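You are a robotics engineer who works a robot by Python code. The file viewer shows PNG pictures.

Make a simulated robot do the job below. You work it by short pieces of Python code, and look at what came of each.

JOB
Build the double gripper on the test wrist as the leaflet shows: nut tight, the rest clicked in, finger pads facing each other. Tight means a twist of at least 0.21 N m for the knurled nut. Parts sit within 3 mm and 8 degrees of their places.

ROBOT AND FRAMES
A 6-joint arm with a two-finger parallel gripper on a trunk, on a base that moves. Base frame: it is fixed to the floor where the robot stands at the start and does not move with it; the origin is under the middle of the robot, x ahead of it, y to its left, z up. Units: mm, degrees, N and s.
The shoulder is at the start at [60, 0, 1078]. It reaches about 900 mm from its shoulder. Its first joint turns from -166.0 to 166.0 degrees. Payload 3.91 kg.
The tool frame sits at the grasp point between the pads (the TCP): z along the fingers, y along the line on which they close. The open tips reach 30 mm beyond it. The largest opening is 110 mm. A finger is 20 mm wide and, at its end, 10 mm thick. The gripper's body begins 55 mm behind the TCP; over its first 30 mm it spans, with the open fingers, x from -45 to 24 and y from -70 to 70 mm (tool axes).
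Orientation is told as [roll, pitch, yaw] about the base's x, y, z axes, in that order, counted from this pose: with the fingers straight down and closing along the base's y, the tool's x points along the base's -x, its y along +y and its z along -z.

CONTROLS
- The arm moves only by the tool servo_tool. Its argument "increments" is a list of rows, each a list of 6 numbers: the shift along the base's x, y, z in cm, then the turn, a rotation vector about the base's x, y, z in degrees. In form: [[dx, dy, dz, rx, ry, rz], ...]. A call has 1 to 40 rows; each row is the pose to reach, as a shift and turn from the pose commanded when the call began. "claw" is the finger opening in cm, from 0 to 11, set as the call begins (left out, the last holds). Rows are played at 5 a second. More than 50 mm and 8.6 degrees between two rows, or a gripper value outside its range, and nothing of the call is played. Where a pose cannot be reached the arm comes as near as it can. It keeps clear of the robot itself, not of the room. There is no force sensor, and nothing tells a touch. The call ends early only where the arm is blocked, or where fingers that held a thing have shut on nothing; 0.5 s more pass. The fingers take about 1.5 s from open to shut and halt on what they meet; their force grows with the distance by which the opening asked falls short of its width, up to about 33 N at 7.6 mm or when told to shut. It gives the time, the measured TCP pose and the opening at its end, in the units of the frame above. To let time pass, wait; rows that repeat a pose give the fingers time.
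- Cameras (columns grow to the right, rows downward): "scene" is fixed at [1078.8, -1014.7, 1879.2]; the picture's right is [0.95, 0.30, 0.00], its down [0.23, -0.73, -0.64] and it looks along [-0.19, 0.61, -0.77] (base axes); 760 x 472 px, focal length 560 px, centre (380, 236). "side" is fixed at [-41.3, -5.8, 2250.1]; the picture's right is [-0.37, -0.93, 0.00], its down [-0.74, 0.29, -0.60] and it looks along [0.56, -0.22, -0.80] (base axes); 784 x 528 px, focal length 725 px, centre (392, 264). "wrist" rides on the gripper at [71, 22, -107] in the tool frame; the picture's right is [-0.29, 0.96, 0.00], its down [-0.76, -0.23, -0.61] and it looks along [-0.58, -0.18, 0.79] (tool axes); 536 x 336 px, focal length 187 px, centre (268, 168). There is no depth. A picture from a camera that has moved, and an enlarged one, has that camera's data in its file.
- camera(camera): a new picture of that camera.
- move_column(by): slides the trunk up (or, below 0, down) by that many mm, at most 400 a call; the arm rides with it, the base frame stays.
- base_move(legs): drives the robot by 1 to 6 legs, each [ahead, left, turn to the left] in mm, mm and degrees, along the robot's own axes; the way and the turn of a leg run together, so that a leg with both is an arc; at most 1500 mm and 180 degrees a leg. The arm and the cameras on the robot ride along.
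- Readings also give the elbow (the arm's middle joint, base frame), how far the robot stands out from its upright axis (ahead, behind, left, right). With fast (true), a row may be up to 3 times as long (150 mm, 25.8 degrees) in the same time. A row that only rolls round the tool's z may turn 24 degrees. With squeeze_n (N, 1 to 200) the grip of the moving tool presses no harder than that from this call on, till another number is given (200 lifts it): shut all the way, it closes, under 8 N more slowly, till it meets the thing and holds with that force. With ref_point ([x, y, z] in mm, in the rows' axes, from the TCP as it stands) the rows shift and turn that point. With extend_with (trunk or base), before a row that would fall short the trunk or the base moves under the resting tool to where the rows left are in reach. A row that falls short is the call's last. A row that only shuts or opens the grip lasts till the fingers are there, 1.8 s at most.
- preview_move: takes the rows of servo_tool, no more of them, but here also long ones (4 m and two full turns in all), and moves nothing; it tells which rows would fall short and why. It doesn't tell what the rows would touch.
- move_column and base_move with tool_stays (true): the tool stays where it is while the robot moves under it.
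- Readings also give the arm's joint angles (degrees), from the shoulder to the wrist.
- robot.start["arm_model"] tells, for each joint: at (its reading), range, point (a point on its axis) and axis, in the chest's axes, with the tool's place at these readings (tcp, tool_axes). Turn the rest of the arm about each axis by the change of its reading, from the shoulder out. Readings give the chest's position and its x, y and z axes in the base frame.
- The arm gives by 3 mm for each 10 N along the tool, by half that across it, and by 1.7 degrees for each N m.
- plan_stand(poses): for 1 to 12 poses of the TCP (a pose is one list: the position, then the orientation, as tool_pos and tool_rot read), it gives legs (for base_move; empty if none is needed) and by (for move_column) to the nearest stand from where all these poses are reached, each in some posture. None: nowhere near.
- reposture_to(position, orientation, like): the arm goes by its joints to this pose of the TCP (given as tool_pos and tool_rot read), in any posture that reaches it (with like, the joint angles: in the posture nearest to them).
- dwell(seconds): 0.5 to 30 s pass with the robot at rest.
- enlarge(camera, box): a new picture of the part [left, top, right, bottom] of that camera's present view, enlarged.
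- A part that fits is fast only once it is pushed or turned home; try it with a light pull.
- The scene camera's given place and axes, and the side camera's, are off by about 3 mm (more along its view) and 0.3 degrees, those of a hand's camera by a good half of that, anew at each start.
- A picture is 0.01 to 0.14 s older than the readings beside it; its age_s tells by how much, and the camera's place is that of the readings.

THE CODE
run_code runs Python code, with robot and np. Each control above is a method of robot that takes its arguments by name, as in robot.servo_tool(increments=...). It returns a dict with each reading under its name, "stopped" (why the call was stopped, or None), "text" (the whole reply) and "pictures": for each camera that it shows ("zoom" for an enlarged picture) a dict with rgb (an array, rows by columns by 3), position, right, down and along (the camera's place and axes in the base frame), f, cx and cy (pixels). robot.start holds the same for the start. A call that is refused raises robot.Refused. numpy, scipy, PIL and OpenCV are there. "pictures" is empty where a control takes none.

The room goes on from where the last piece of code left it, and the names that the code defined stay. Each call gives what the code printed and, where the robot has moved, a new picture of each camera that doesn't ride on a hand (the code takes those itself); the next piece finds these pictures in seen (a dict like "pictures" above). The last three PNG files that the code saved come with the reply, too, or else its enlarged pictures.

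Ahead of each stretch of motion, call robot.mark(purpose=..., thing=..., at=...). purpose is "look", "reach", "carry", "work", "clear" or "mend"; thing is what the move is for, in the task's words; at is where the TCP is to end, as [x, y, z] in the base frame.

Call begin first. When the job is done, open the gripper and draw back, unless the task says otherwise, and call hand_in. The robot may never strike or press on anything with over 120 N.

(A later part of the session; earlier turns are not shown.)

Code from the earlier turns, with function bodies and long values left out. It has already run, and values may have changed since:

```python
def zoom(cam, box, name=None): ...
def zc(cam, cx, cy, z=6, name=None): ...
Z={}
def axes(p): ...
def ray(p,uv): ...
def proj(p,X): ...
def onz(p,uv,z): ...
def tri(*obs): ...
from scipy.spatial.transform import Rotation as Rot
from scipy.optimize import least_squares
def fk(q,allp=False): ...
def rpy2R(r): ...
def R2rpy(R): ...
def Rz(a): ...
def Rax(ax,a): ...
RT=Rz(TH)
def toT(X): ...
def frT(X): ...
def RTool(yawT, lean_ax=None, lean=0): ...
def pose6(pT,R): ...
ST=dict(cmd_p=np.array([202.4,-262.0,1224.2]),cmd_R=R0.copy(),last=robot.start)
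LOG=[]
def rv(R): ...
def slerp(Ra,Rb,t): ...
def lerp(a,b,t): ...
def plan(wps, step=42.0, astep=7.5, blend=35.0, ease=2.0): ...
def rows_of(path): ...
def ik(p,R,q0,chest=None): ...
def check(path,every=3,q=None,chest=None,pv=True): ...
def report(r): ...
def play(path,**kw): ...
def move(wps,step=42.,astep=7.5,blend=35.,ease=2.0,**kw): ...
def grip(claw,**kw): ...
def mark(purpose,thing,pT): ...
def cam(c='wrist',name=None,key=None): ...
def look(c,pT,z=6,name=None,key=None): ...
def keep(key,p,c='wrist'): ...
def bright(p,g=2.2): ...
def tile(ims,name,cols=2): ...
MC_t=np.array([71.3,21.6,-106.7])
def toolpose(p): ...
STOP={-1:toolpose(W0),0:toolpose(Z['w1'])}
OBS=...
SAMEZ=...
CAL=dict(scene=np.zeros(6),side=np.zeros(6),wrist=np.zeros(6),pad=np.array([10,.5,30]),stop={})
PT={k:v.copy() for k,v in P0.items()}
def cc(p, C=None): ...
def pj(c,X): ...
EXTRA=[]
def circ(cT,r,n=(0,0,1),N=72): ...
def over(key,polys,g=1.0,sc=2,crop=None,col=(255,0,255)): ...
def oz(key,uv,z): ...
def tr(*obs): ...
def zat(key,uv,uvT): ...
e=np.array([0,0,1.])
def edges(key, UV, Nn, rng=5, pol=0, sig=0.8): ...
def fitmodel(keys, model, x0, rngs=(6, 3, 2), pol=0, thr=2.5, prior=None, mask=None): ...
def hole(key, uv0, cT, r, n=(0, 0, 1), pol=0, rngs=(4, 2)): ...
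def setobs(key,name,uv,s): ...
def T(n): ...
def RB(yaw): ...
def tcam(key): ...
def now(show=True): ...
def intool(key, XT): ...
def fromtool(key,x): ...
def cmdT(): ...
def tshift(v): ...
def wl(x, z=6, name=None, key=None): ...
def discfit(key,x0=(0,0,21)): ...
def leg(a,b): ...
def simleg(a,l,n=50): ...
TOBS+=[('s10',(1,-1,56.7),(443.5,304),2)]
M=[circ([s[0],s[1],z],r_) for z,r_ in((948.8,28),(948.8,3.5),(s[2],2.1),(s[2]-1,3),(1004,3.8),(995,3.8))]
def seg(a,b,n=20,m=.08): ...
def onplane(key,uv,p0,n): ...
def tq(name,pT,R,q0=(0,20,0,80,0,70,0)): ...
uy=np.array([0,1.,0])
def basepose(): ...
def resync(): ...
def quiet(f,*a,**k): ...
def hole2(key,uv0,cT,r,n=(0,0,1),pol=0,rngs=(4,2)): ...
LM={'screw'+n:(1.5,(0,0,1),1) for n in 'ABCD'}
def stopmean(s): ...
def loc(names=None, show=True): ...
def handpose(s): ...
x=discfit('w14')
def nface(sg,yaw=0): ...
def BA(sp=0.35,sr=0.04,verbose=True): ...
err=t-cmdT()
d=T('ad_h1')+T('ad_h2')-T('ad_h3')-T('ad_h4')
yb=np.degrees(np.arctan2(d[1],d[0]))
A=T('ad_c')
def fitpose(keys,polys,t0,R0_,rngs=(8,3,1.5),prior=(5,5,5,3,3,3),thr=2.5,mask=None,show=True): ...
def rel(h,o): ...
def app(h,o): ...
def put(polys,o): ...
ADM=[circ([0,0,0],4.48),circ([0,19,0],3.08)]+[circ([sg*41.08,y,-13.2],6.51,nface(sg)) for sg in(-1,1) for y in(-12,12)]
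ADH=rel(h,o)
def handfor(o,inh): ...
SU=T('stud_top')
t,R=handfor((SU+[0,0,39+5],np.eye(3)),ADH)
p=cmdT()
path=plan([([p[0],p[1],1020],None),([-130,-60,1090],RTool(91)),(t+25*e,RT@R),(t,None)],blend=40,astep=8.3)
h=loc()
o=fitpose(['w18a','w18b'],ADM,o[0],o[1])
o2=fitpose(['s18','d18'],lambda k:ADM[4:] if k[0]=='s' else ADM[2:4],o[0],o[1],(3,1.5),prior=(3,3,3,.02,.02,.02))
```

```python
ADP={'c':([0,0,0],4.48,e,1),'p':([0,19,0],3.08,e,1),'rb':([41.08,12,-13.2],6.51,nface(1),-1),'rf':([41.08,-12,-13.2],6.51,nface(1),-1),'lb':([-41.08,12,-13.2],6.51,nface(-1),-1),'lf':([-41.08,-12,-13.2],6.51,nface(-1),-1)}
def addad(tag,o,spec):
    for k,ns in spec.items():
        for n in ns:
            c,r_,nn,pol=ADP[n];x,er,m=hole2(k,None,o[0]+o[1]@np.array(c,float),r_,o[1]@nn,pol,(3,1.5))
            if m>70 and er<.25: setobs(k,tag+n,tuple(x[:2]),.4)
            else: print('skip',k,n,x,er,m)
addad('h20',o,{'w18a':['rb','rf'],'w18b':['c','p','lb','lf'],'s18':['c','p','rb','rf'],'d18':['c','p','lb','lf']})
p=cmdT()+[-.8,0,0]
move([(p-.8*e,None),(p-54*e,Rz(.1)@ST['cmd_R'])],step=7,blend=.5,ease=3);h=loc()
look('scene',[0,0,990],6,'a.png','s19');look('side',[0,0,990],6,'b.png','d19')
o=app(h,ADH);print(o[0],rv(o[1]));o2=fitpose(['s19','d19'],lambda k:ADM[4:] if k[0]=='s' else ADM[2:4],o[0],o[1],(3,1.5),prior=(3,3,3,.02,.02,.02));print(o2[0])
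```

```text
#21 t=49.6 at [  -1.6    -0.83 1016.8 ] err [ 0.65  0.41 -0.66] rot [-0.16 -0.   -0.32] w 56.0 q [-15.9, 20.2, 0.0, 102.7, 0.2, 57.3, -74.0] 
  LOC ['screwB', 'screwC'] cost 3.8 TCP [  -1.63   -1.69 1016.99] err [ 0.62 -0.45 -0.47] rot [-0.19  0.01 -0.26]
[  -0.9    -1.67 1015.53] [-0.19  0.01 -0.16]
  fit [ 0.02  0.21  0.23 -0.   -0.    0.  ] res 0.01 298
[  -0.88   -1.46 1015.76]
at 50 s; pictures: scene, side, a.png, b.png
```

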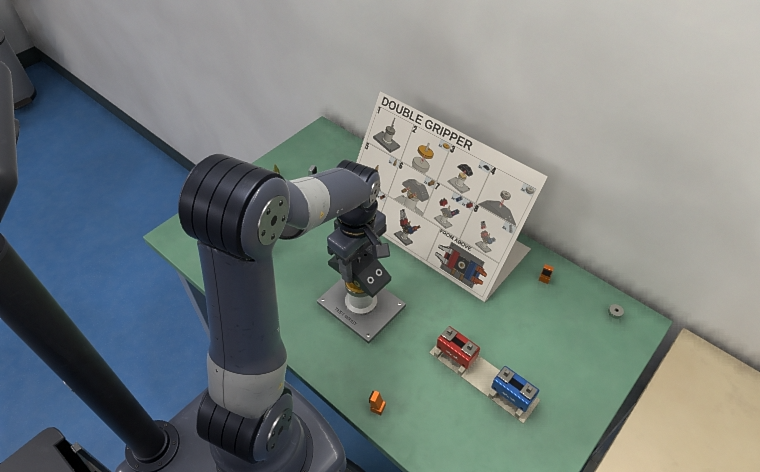

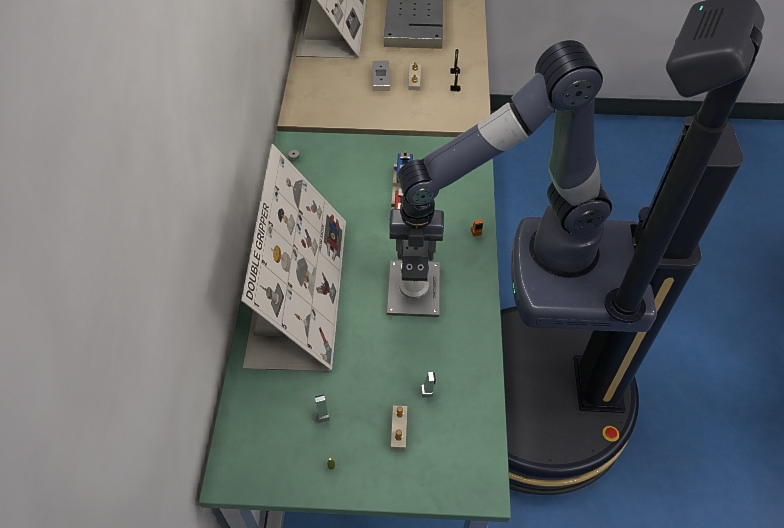

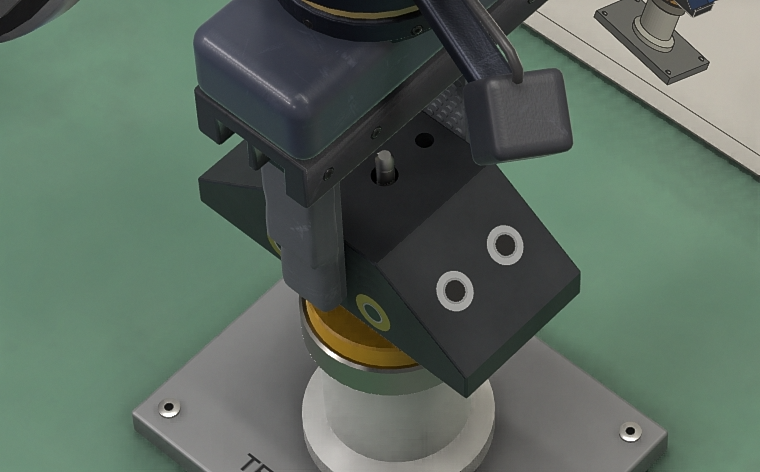

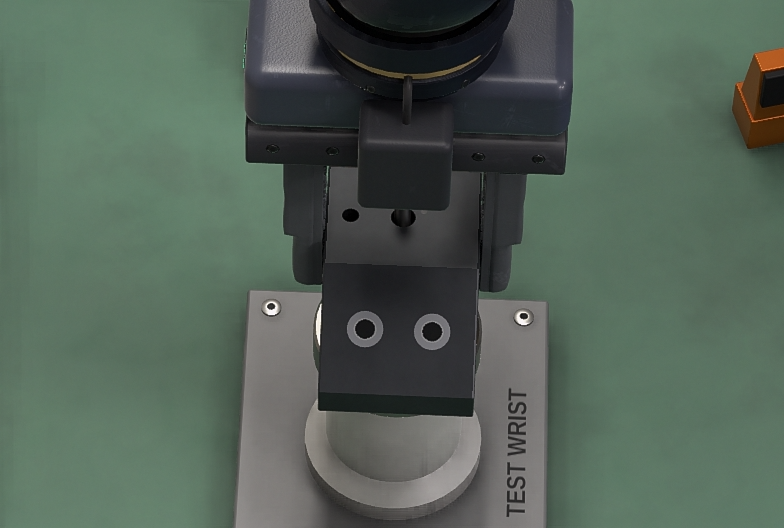

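```python
def adnow(h,names=(None,None)):
    s=len(LOG)-1;look('scene',[0,0,990],6,names[0],'sA%d'%s);look('side',[0,0,990],6,names[1],'dA%d'%s)
    o=app(h,ADH);o2=fitpose(['sA%d'%s,'dA%d'%s],lambda k:ADM[4:] if k[0]=='s' else ADM[2:4],o[0],o[1],(3,1.5),prior=(3,3,3,.02,.02,.02));print(o[0],o2[0],rv(o2[1]));return o2
p=cmdT()+[.15,.25,0]
move([(p-22.5*e,None)],step=5,ease=2);h=loc();o=adnow(h,('a.png','b.png'));wl([0,0,0],4,'c.png','w20');
```

```text
#22 t=51.2 at [ -2.26  -0.58 999.3 ] err [-0.16  0.41  4.34] rot [ 0.04 -0.1  -0.32] w 56.0 q [-15.9, 22.1, 0.0, 104.0, 0.2, 53.9, -74.0] 
  LOC ['screwB', 'screwC'] cost 3.5 TCP [ -1.63  -1.93 999.13] err [ 0.47 -0.94  4.17] rot [ 0.02  0.01 -0.32]
  fit [ 0.11  0.13  0.41 -0.   -0.    0.05] res 0.04 298
[ -0.9   -1.91 997.68] [ -0.79  -1.78 998.08] [ 0.02  0.01 -0.17]
at 51 s; pictures: scene, side, a.png, b.png, c.png
```

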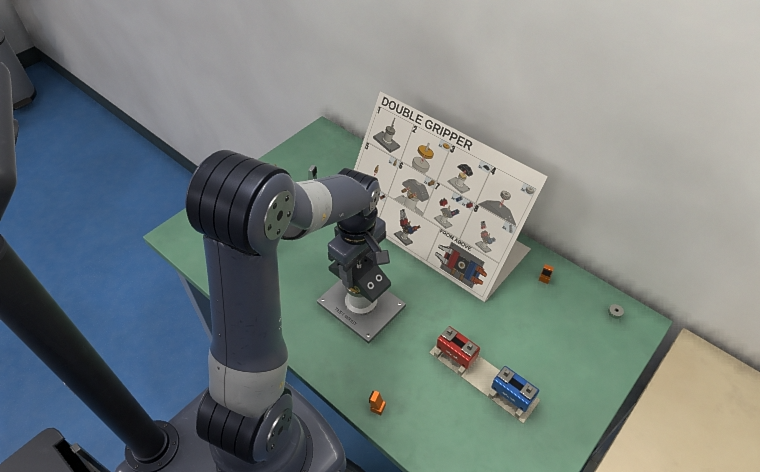

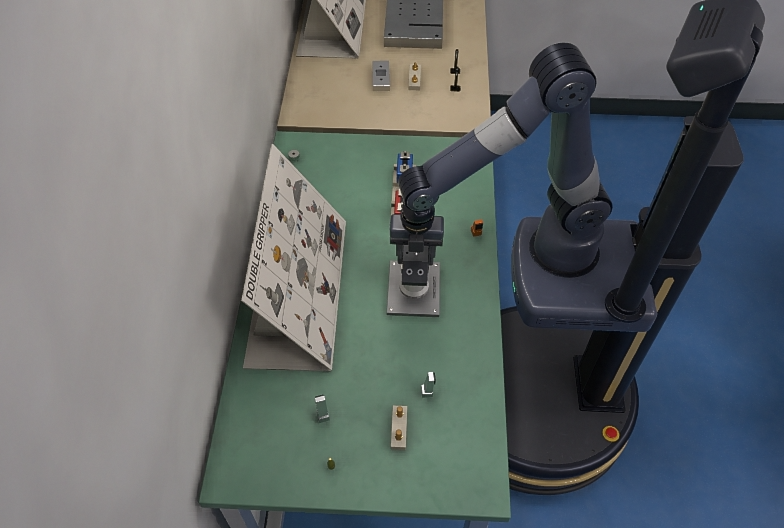

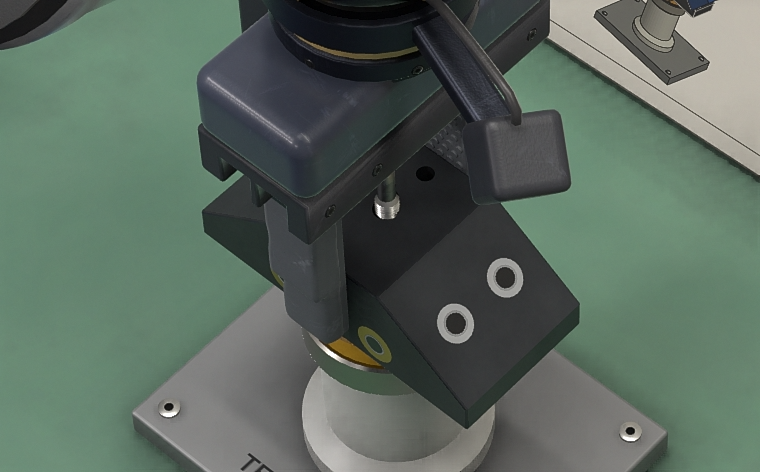

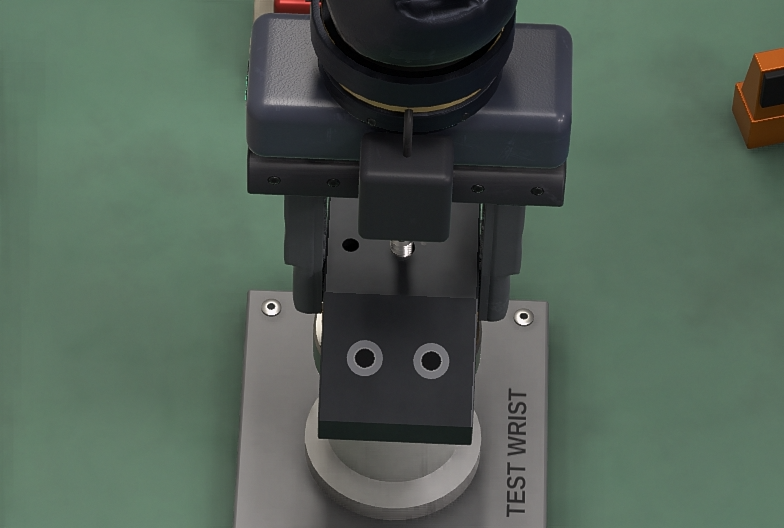

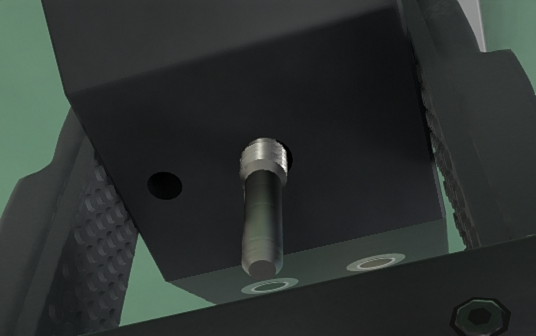

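```python
setobs('w20','stud_top',hole('w20',(262,269.5),T('stud_top'),2.05,e,0,(2,1.2)),.7)
addad('h22',o,{'w20':['p','lb','lf'],'sA22':['p','rb','rf'],'dA22':['p','lb','lf']})
BA(sr=.06,verbose=['stud_top','pin_top','nut','h22p','ad_c','disc_c'])
N=T('nut')
x=fitmodel(['s_n','d_n'],lambda x,k:[circ(x[:3],x[3])],list(N)+[15.5],(5,2));print(x)
M=[circ(N,x[0][3]),circ(N-1*e,16.5),circ(N-12*e,16.5),circ(N-14.7*e,15)]
tile([over('s_n',[],1.3,5,(535,280,660,400)),over('d_n',[],1.3,5,(295,120,420,240)),over('s_n',M,1.3,5,(535,280,660,400)),over('d_n',M,1.3,5,(295,120,420,240))],'a.png')
sh=np.array(basepose()[:2])+[0,60];d=N[:2]-sh;azN=np.degrees(np.arctan2(d[1],d[0]));print(azN,np.linalg.norm(d))
for L in(15,18,20,22):
    R=RTool(azN,Rz(azN)@uy,-L);pT=N-7*e-26*(RT.T@R)[:,2];print(L,pT,ik(frT(pT),R,[20,70,0,30,0,60,0]))
```

```text
hole w20 [262.29 270.75   2.01] res 0.22 66
Traceback (most recent call last):
  File "code39", line 4, in <module>
    BA(sr=.06,verbose=['stud_top','pin_top','nut','h22p','ad_c','disc_c'])
    ~~^^^^^^^^^^^^^^^^^^^^^^^^^^^^^^^^^^^^^^^^^^^^^^^^^^^^^^^^^^^^^^^^^^^^
  File "code34", line 14, in BA
    if n not in PT: PT[n]=tri(*[(cc(Z[o[0]]),o[2]) for o in OBS if o[1]==n])[0]
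                          ~~~^^^^^^^^^^^^^^^^^^^^^^^^^^^^^^^^^^^^^^^^^^^^^^^
  File "code8", line 24, in tri
    X=np.linalg.solve(A,b)
numpy.linalg.LinAlgError: Singular matrix
at 51 s; pictures: none, as the robot has not moved
```

```python
def prune():
    from collections import defaultdict
    v=defaultdict(set)
    for o in OBS: p=Z[o[0]];v[o[1]].add(p['cam']+(str(p['stop']) if p['cam']=='wrist' else ''))
    OBS[:]=[o for o in OBS if len(v[o[1]])>1]
prune();PT.pop('h22rb',None);PT.pop('h22rf',None)
BA(sr=.06,verbose=['stud_top','pin_top','nut','h22p','ad_c','disc_c'])
N=T('nut')
x=fitmodel(['s_n','d_n'],lambda x,k:[circ(x[:3],x[3])],list(N)+[15.5],(5,2));print(x)
M=[circ(N,x[0][3]),circ(N-1*e,16.5),circ(N-12*e,16.5),circ(N-14.7*e,15)]
tile([over('s_n',[],1.3,5,(535,280,660,400)),over('d_n',[],1.3,5,(295,120,420,240)),over('s_n',M,1.3,5,(535,280,660,400)),over('d_n',M,1.3,5,(295,120,420,240))],'a.png')
sh=np.array(basepose()[:2])+[0,60];d=N[:2]-sh;azN=np.degrees(np.arctan2(d[1],d[0]));print(azN,np.linalg.norm(d))
for L in(15,18,20,22):
    R=RTool(azN,Rz(azN)@uy,-L);pT=N-7*e-26*(RT.T@R)[:,2];print(L,pT,ik(frT(pT),R,[20,70,0,30,0,60,0]))
```

```text
cost 53.836962695698915 dof 176
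scene [-1.18  2.55  1.16 -0.14 -0.12  0.26] +- [0.74 0.95 0.86 0.05 0.04 0.04]
side [-0.83  0.92  0.72 -0.04 -0.05 -0.1 ] +- [1.25 1.26 0.97 0.04 0.05 0.03]
wrist [ 0.52  0.35  1.19 -0.12 -0.06  0.13] +- [0.14 0.24 0.42 0.04 0.04 0.04]
pad [ 9.72  0.75 29.97] +- [0.1  0.14 0.3 ]
stop rms [0.31 0.16 0.17 0.03 0.03 0.03]
ad_c [-260.51 -116.3   897.86] +- [0.21 0.19 0.46]
disc_c [-342.18  304.99  868.77] +- [0.25 0.24 0.56]
h22p [ -0.52  17.39 997.61] +- [0.17 0.19 0.45]
nut [416.79 334.45 873.34] +- [0.51 0.44 0.7 ]
pin_top [ -0.57  18.02 970.93] +- [0.18 0.18 0.51]
stud_top [  -0.53   -1.01 1025.61] +- [0.17 0.17 0.45]
(array([416.81, 334.46, 873.3 ,  14.25]), 0.12845255510681985, 146)
65.03689170693161 755.9412187861418
15 [413.95 328.35 891.45] (array([24.98, 86.43,  0.  ,  5.59,  0.03, 72.99, -0.01]), 4.1785765879726545e-13)
18 [413.39 327.17 891.07] (array([24.98, 81.62,  0.  , 16.18,  0.03, 64.21, -0.01]), 2.9392069996937016e-13)
20 [413.03 326.39 890.77] (array([24.98, 79.4 ,  0.  , 21.25,  0.03, 59.35, -0.01]), 2.225867935631114e-13)
22 [412.68 325.62 890.45] (array([24.98, 77.58,  0.  , 25.56,  0.03, 54.86, -0.01]), 9.313542467988913e-10)
at 51 s; pictures: a.png
```

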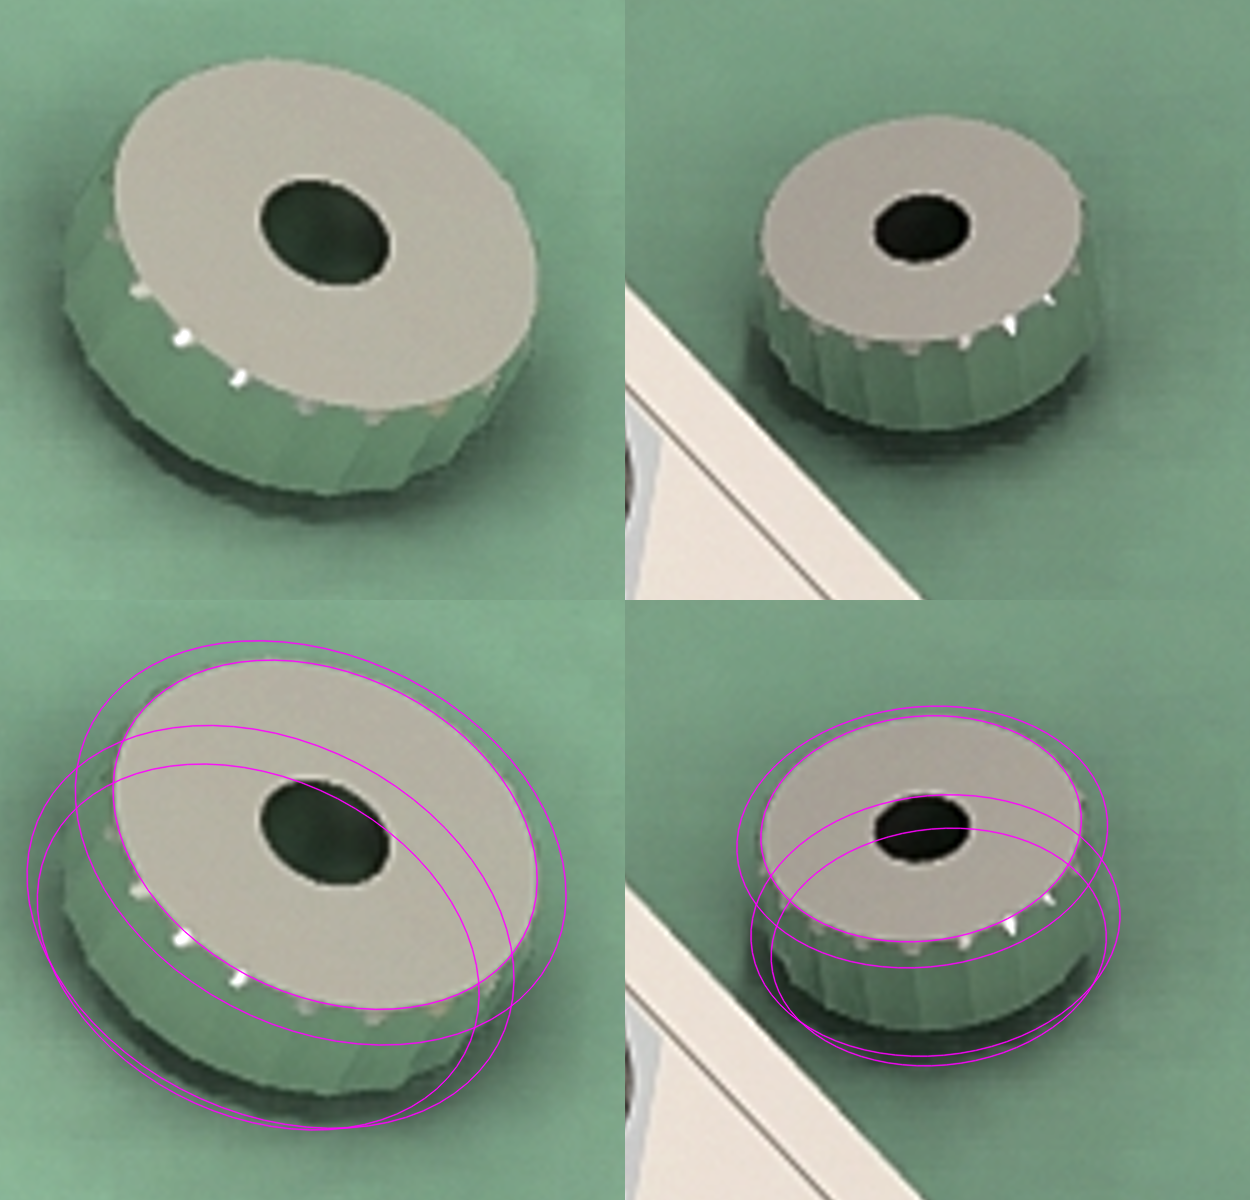

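```python
mark('clear','black adapter',[0,-1,1075])
grip(6.6)
RN=RTool(azN,Rz(azN)@uy,-20);RNt=RT.T@RN
gN=np.r_[N[:2],863.0]-RNt@np.array([1.5,0,30]);print(gN,(gN+RNt@np.array([10,0,30]))[2])
mark('reach','knurled nut',gN)
p=cmdT()
path=plan([([p[0],p[1],1090],None),([320,90,1050],slerp(ST['cmd_R'],RN,.7)),(gN-RNt[:,2]*90,RN),(gN-RNt[:,2]*25,None)],blend=35);check(path,4)
play(path);h=loc([]) if False else loc()
look('wrist',N,6,'a.png','w23');look('scene',N,6,'b.png','s23')
x=fitmodel(['w23'],lambda x,k:[circ(x[:3],14.27),circ(x[:3],4.25)],N,(14,6,2));print(x,rel(h,(x[0],np.eye(3)))[0])
```

```text
#23 t=51.8 at [ -1.95  -2.74 994.9 ] err [ 0.15 -1.75 -0.06] rot [ 0.14 -0.    0.18] w 66.0 q [-15.9, 22.5, 0.0, 104.3, 0.2, 53.1, -74.4] 
[413.05 326.43 891.7 ] 860.0928287817319
0 [  -2.   -1. 1009.] [-16.  21. 103.   0.  56. -74.] 
4 [  61.   17. 1082.] [ -5.  14.  98.   1.  65. -70.] 
8 [ 177.   50. 1068.] [ 13.  18.  96.   4.  58. -61.] 
12 [ 293.   83. 1053.] [ 27.  26.  88.   7.  53. -47.] 
16 [ 365.  207. 1009.] [ 27.  48.  62.   4.  52. -19.] 
20 [407. 314. 928.] [25. 73. 28.  0. 59. -0.] 
21 [409. 319. 915.] [25. 75. 26.  0. 59. -0.] 
every row is in reach
#24 t=57.3 at [408.05 319.62 915.6 ] err [-1.39  0.94  0.4 ] rot [0.17 0.13 0.28] w 66.0 q [24.8, 74.6, 0.0, 26.7, 0.2, 58.7, -0.2] 
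  LOC [] cost 0.0 TCP [408.16 319.25 915.06] err [-1.28  0.57 -0.13] rot [0.09 0.12 0.21]
(array([416.73, 334.74, 873.92]), 0.22111498531716656, 144) [-2.49 -1.41 44.7 ]
at 57 s; pictures: scene, side, a.png, b.png
```

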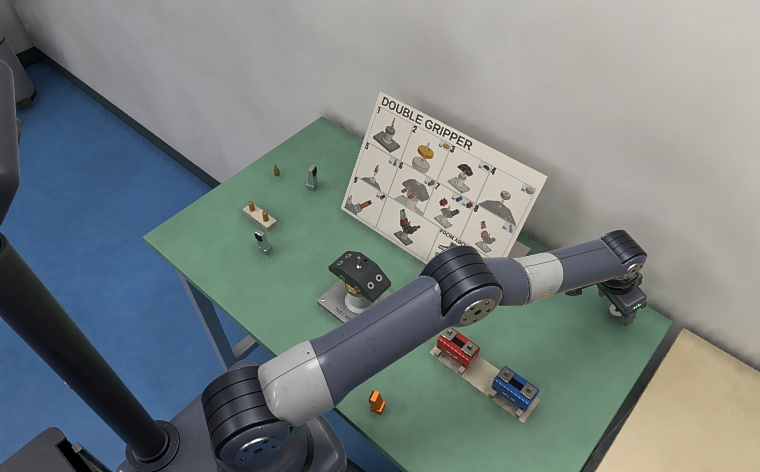

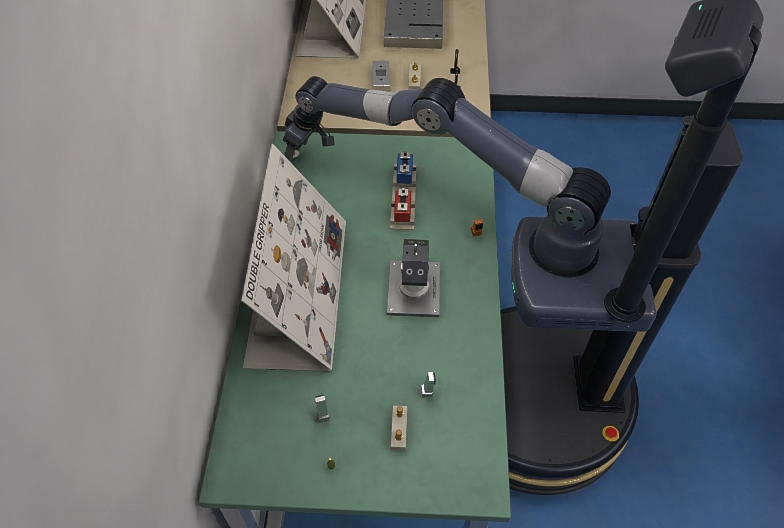

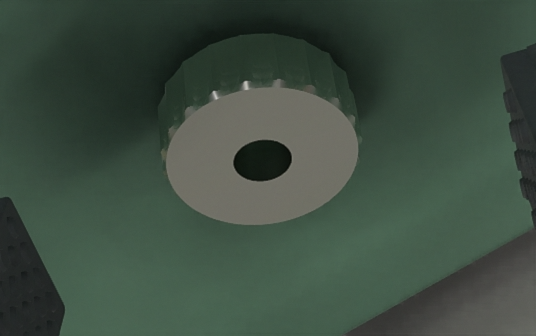

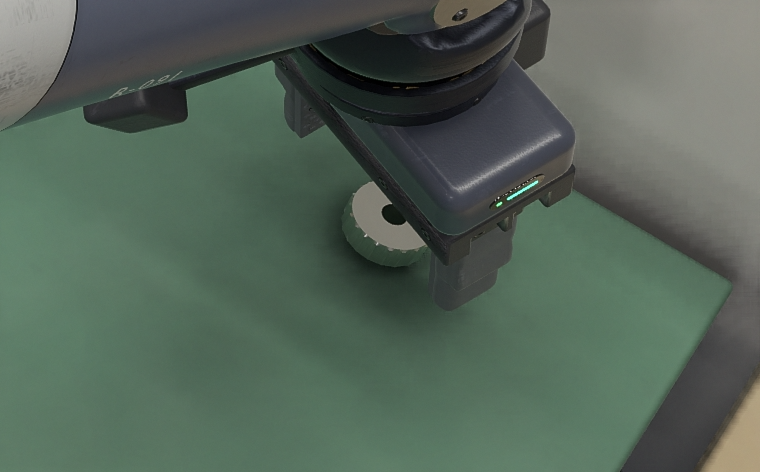

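```python
setobs('w23','nut',hole('w23',None,x[0],4.25,e,1,(3,1.5)),.4)
NM=[circ([0,0,0],14.27),circ([0,0,0],4.25)]
err=h[0]-cmdT()
move([(gN-err,None)],step=12,claw=4.0);h=loc()
wl([0,0,22],6,None,'w24');o=fitpose(['w24'],NM,N,np.eye(3),(14,6,2),prior=(5,5,5,.05,.05,.01));r_=rel(h,o);print(r_[0])
if abs(r_[0][0]+2)<2 and abs(r_[0][1])<2 and r_[0][2]<22:
    grip(0,squeeze_n=18)
    mark('carry','knurled nut',[-4,-9,1035])
    move([(cmdT()+20*e-5*RNt[:,2],None)],step=20);h=loc()
    wl([0,0,22],6,None,'w25');o=app(h,r_);o=fitpose(['w25'],NM,o[0],o[1],(16,6,2),prior=(5,5,5,5,5,.01));NH=rel(h,o);print(NH[0],rv(o[1]))
    tile([bright(Z['w24'],1.6),over('w25',put(NM,o),1.6,1)],'a.png')
look('scene',[0,0,990],6,'b.png','s25');
```

```text
hole w23 [262.7  161.     4.29] res 0.00 73
#25 t=58.7 at [415.94 326.22 891.8 ] err [ 1.6   0.36 -0.04] rot [-0.01  0.21 -0.12] w 39.9 q [25.1, 79.0, 0.0, 21.7, 0.1, 59.4, 0.0] 
  LOC [] cost 0.0 TCP [415.92 326.3  891.37] err [ 1.59  0.44 -0.46] rot [-0.07  0.16 -0.1 ]
  fit [ 0.95  0.25  0.58 -0.    0.    0.  ] res 0.21 152
[-1.95  1.88 19.27]
#26 t=59.8 at [415.47 326.78 892.7 ] err [1.14 0.92 0.86] rot [-0.13 -0.04 -0.12] w 27.3 q [24.9, 78.8, 0.0, 22.0, -0.2, 59.2, 0.2] 
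#27 t=60.7 at [414.1  323.97 915.6 ] err [ 0.49 -0.34 -0.93] rot [-0.13 -0.04 -0.12] w 27.3 q [25.0, 76.3, 0.0, 23.0, -0.1, 60.7, 0.1] 
  LOC [] cost 0.0 TCP [414.38 324.23 915.92] err [ 0.77 -0.08 -0.62] rot [-0.1  -0.05 -0.14]
  fit [ 2.01 -0.4   0.08  0.14 -0.01  0.  ] res 0.24 141
[-2.44 -0.1  19.37] [ 0.11 -0.22 -0.04]
at 61 s; pictures: scene, side, a.png, b.png
```

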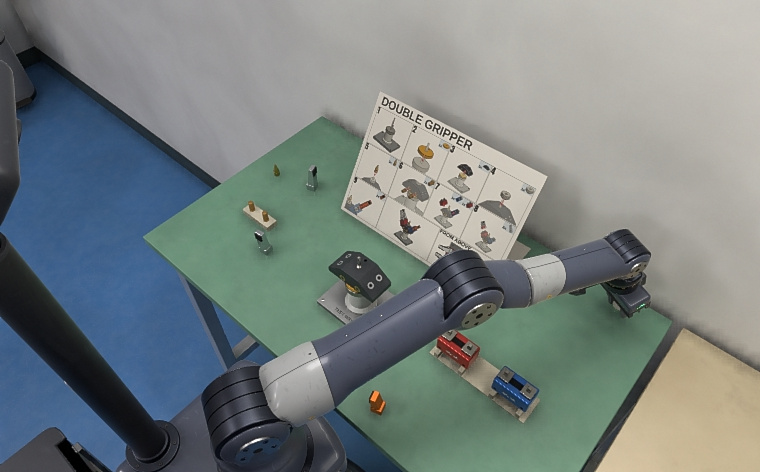

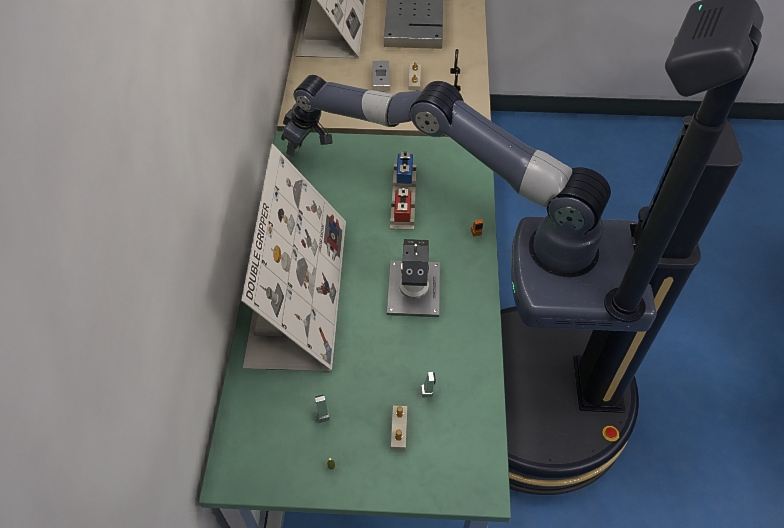

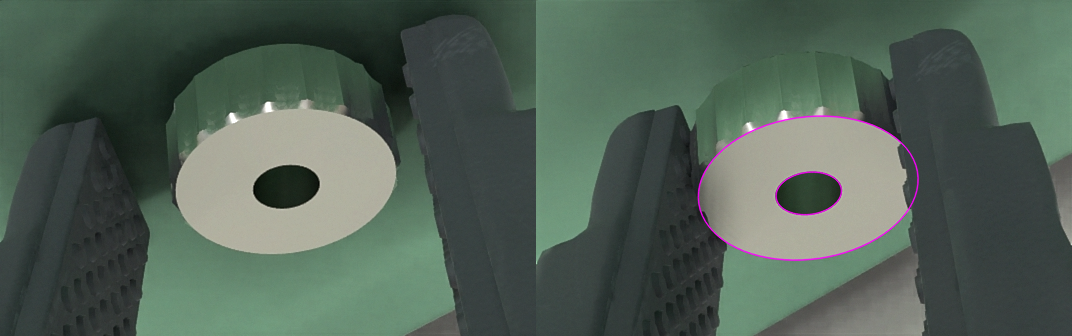

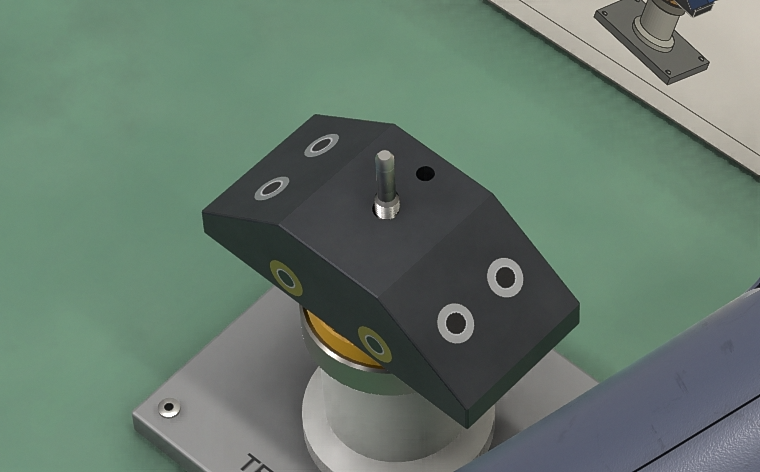

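```python
look('side',[0,0,990],6,None,'d25')
oA=fitpose(['s25','d25'],lambda k:ADM[1:] if k[0]=='s' else ADM[1:4],np.array([-.6,-1.6,997.6]),np.eye(3),(3,1.5));print(oA[0],rv(oA[1]))
SU=T('stud_top')
nutR=lambda yaw: Rz(yaw-azN)
t,R=handfor((SU+[0,0,14.5+4.5],nutR(200)),NH);p=cmdT();Rc=ST['cmd_R']
path=plan([(p-RNt[:,2]*70,None),([320,70,1060],Rz(50)@Rc),(t+30*e,RT@R),(t,None)],blend=35,step=36,astep=8,ease=3);q=check(path,4)
tp=[(frT(a),RT@b) for a,b in [handfor((SU+[0,0,-8],nutR(y)),NH) for y in np.arange(200,-40,-8)]];check(tp,4,q,pv=False)
play(path);h=loc()
wl([0,0,22],6,None,'w26');o=app(h,NH);o=fitpose(['w26'],NM,o[0],o[1],(8,3,1.5),prior=(5,5,5,5,5,.01));NH=rel(h,o);print(NH[0],o[1][:,2],'bottom',o[0]-14.5*o[1][:,2]-SU)
look('scene',SU,6,None,'s26');look('side',SU,6,None,'d26')
tile([over(k,put(NM,o),1.4,1) for k in('w26','s26','d26')]+[cam()['rgb']],'a.png')
```

```text
fit [ 0.    0.07  0.08 -0.08  0.05 -0.1 ] res 0.01 590
[ -0.6   -1.53 997.68] [-0.08  0.05 -0.1 ]
0 [412. 322. 925.] [25. 75. 24. -0. 61.  0.] 
4 [386. 253. 999.] [ 27.  55.  50.   5.  55. -14.] 
8 [ 341.  130. 1040.] [ 32.  35.  78.  17.  54. -53.] 
12 [ 259.   57. 1066.] [ 30.  23.  91.  22.  61. -82.] 
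16 [ 146.   32. 1078.] [ 17.  18.  96.  22.  68. -98.] 
20 [  33.    8. 1089.] [   0.   16.   96.   20.   74. -110.] 
23 [   8.    2. 1062.] [  -4.   19.   98.   20.   70. -114.] 
every row is in reach
0 [   8.    2. 1035.] [  -4.   21.  100.   21.   66. -115.] 
4 [   8.   -3. 1035.] [ -4.  16. 108.  24.  54. -87.] 
8 [   6.   -7. 1035.] [ -9.  10. 114.  18.  41. -49.] 
12 [   2.  -10. 1035.] [-17.   9. 116.  -2.  36.   4.] 
16 [  -3.   -9. 1035.] [-24.  11. 113. -20.  43.  56.] 
20 [  -7.   -7. 1035.] [-28.  16. 106. -24.  55.  92.] 
24 [  -9.   -2. 1035.] [-28.  22.  99. -20.  67. 119.] 
28 [  -9.    3. 1035.] [-24.  27.  92. -13.  77. 143.] 
29 [  -8.    4. 1035.] [-23.  28.  90. -11.  78. 149.] 
#28 t=66.6 at [   8.01    2.17 1061.2 ] err [ 0.21  0.25 -0.82] rot [-0.34 -0.28  0.12] w 27.3 q [-4.0, 19.0, 0.0, 97.4, 19.9, 70.5, -113.7] 
  LOC ['screwD'] cost 5.3 TCP [   8.01    2.58 1061.07] err [ 0.2   0.66 -0.95] rot [-0.25 -0.23  0.04]
  fit [-0.01 -0.   -0.1   0.07 -0.14  0.  ] res 0.26 142
[-2.42 -0.11 19.47] [-0.01  0.    1.  ] bottom [0.36 0.53 3.43]
at 67 s; pictures: scene, side, a.png
```

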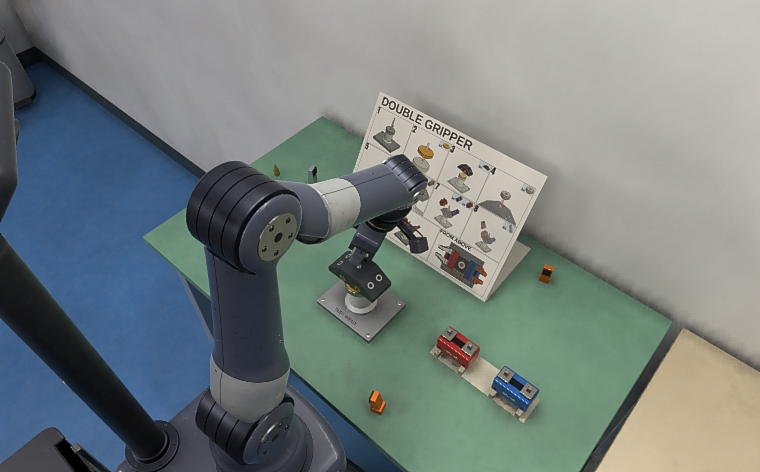

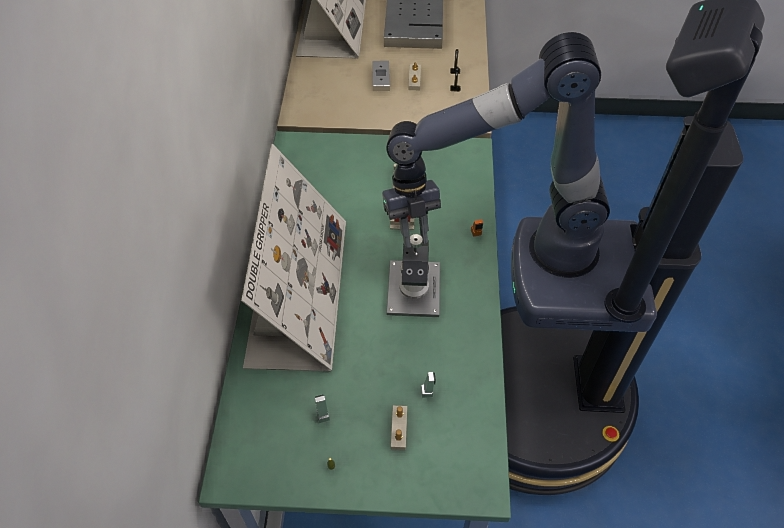

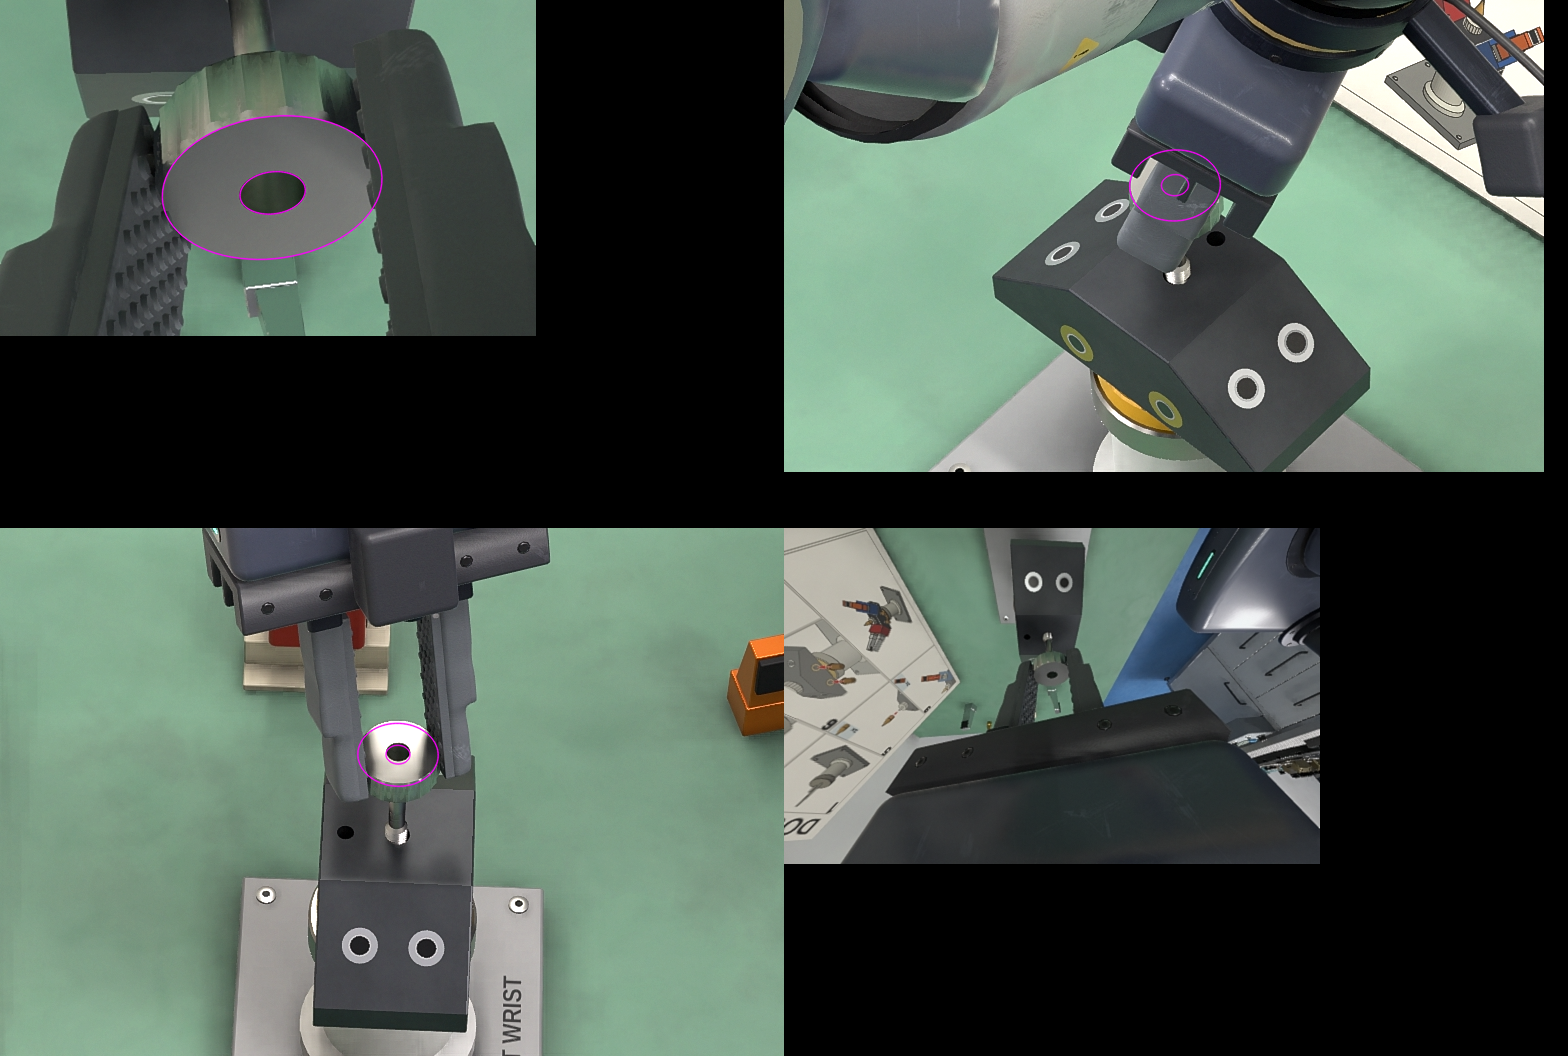

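```python
def adLM(tag,o):
    for k in [k for k in LM if not k.startswith('screw')]: del LM[k]
    for n in('p','rb','rf','lb','lf'):
        c,r_,nn,pol=ADP[n];PT[tag+n]=frT(o[0]+o[1]@np.array(c,float));LM[tag+n]=(r_,o[1]@nn,pol)
adLM('A1',oA);addad('A1',oA,{'s25':['p','rb','rf','lb','lf'],'d25':['p','lb','lf']})
h=loc();o=app(h,NH);d=SU-(o[0]-14.5*o[1][:,2]);print(d)
a=hole('d26',None,o[0],4.25,e,1,(3,1.5));b=hole('w26',None,o[0],4.25,e,1,(3,1.5));print(tr(('d26',a),('w26',b)),o[0])
p=cmdT()+[d[0],d[1],0]
move([(p-1*e,None),(p-25*e,None)],step=5,blend=.5,ease=2);h=loc()
def nutnow(h,name='a.png',inh=None):
    s=len(LOG)-1;k='wN%d'%s;wl([0,0,22],5,None,k);o=app(h,inh or NH)
    o=fitpose([k],NM,o[0],np.eye(3),(8,3,1.5),prior=(5,5,5,3,3,.01));print('  nut',o[0],'axis',np.degrees(o[1][:2,2]),'in hand',rel(h,o)[0])
    look('side',[0,0,1010],6,None,'dN');look('scene',[0,0,1010],6,None,'sN')
    tile([over(k,put(NM,o),1.4,1),over('dN',[],1.4,2,(260,180,528,348)),over('sN',[],1.4,2,(246,152,514,320))],name,3);return o
o=nutnow(h)
```

```text
LOC ['screwD', 'A1p', 'A1rb', 'A1rf'] cost 7.7 TCP [   8.29    2.5  1061.48] err [ 0.49  0.58 -0.53] rot [-0.24 -0.23  0.05]
[-0.64 -0.45 -3.84]
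  hole d26 [398.24 223.98   4.19] res 0.03 73
  hole w26 [272.45 193.3    4.32] res 0.02 73
(array([   0.37,   -0.45, 1044.25]), array([0.03, 0.03])) [   0.01   -0.51 1043.96]
#29 t=68.7 at [   9.01    3.38 1037.3 ] err [1.84 1.92 0.28] rot [-0.25 -0.24 -0.02] w 27.4 q [-3.9, 21.3, 0.0, 99.5, 20.5, 66.5, -115.4] 
  LOC ['screwD', 'A1p', 'A1rb', 'A1rf'] cost 4.7 TCP [   9.32    2.36 1036.45] err [ 2.16  0.9  -0.56] rot [-0.22 -0.27  0.03]
  fit [-1.32 -0.37 -0.1  -0.23  1.02  0.  ] res 0.21 136
  nut [  -0.27   -1.01 1018.82] axis [1.02 0.23] in hand [-3.67 -0.21 20.02]
at 69 s; pictures: scene, side, a.png
```

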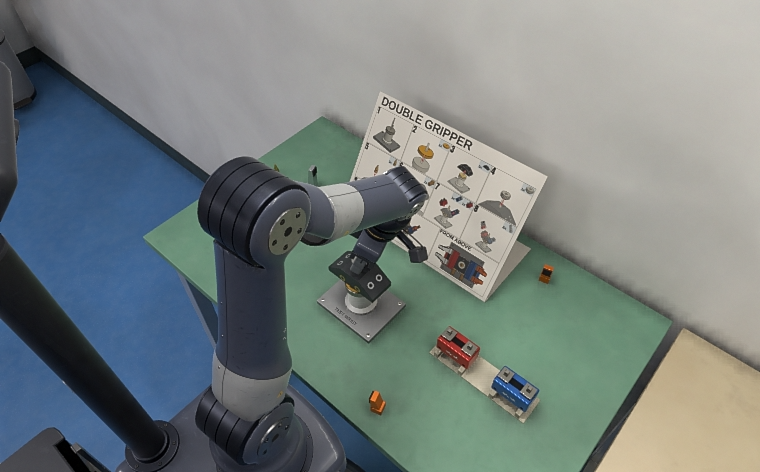

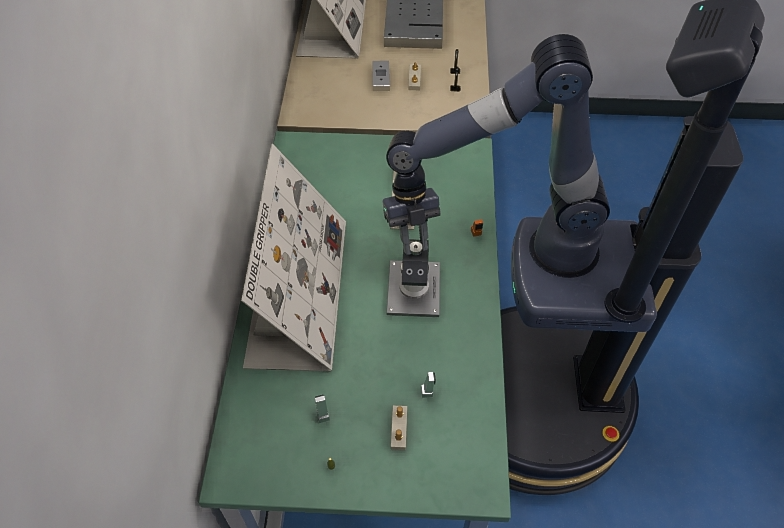

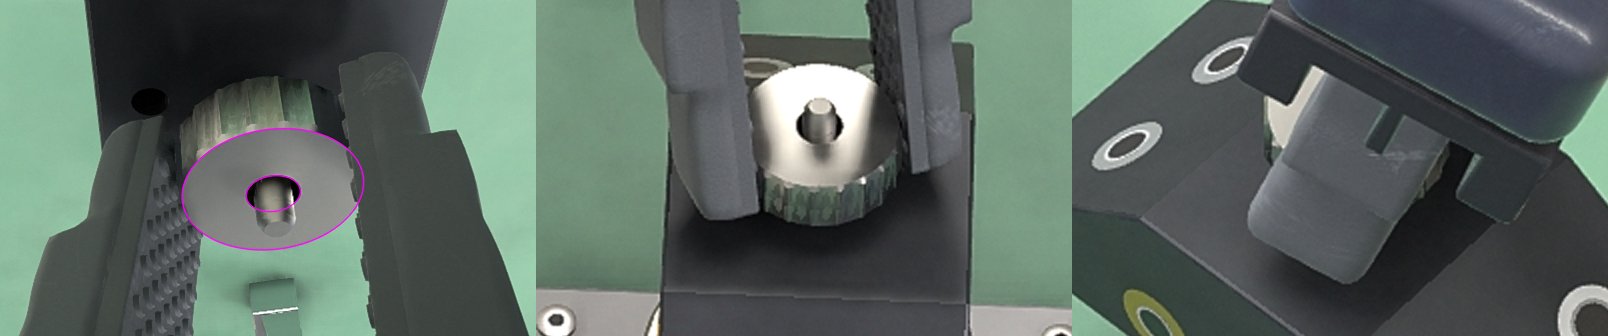

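```python
move([(cmdT()-2.5*e,None)],step=4);h=loc();o=nutnow(h,'a.png')
grip(4.2);h=loc();o=nutnow(h,'b.png',rel(h,o))
```

```text
#30 t=69.1 at [   8.6     3.31 1034.5 ] err [ 1.43  1.85 -0.02] rot [-0.25 -0.24 -0.02] w 27.3 q [-4.1, 21.5, 0.0, 99.5, 20.4, 66.2, -115.3] 
  LOC ['screwD', 'A1p', 'A1rb', 'A1rf'] cost 4.0 TCP [   8.77    2.45 1035.06] err [1.61 0.99 0.54] rot [-0.21 -0.3   0.03]
  fit [-1.39 -0.49 -0.31  0.1  -0.08  0.  ] res 0.21 135
  nut [  -0.88   -1.04 1017.21] axis [-0.08 -0.1 ] in hand [-3.7  -0.12 20.25]
#31 t=69.8 at [   7.33    1.75 1034.  ] err [ 0.16  0.29 -0.52] rot [ 0.19 -0.08  0.02] w 42.2 q [-3.9, 21.4, 0.0, 99.9, 20.8, 65.7, -115.8] 
  LOC ['screwD', 'A1p', 'A1rb', 'A1rf'] cost 10.6 TCP [   8.32    2.07 1034.01] err [ 1.16  0.61 -0.51] rot [ 0.17 -0.08  0.05]
  fit [ 0.    0.    0.02  0.09 -0.18  0.  ] res 0.14 140
  nut [  -0.88   -1.03 1017.24] axis [-0.18 -0.09] in hand [-3.52 -0.2  19.06]
at 70 s; pictures: scene, side, a.png, b.png
```

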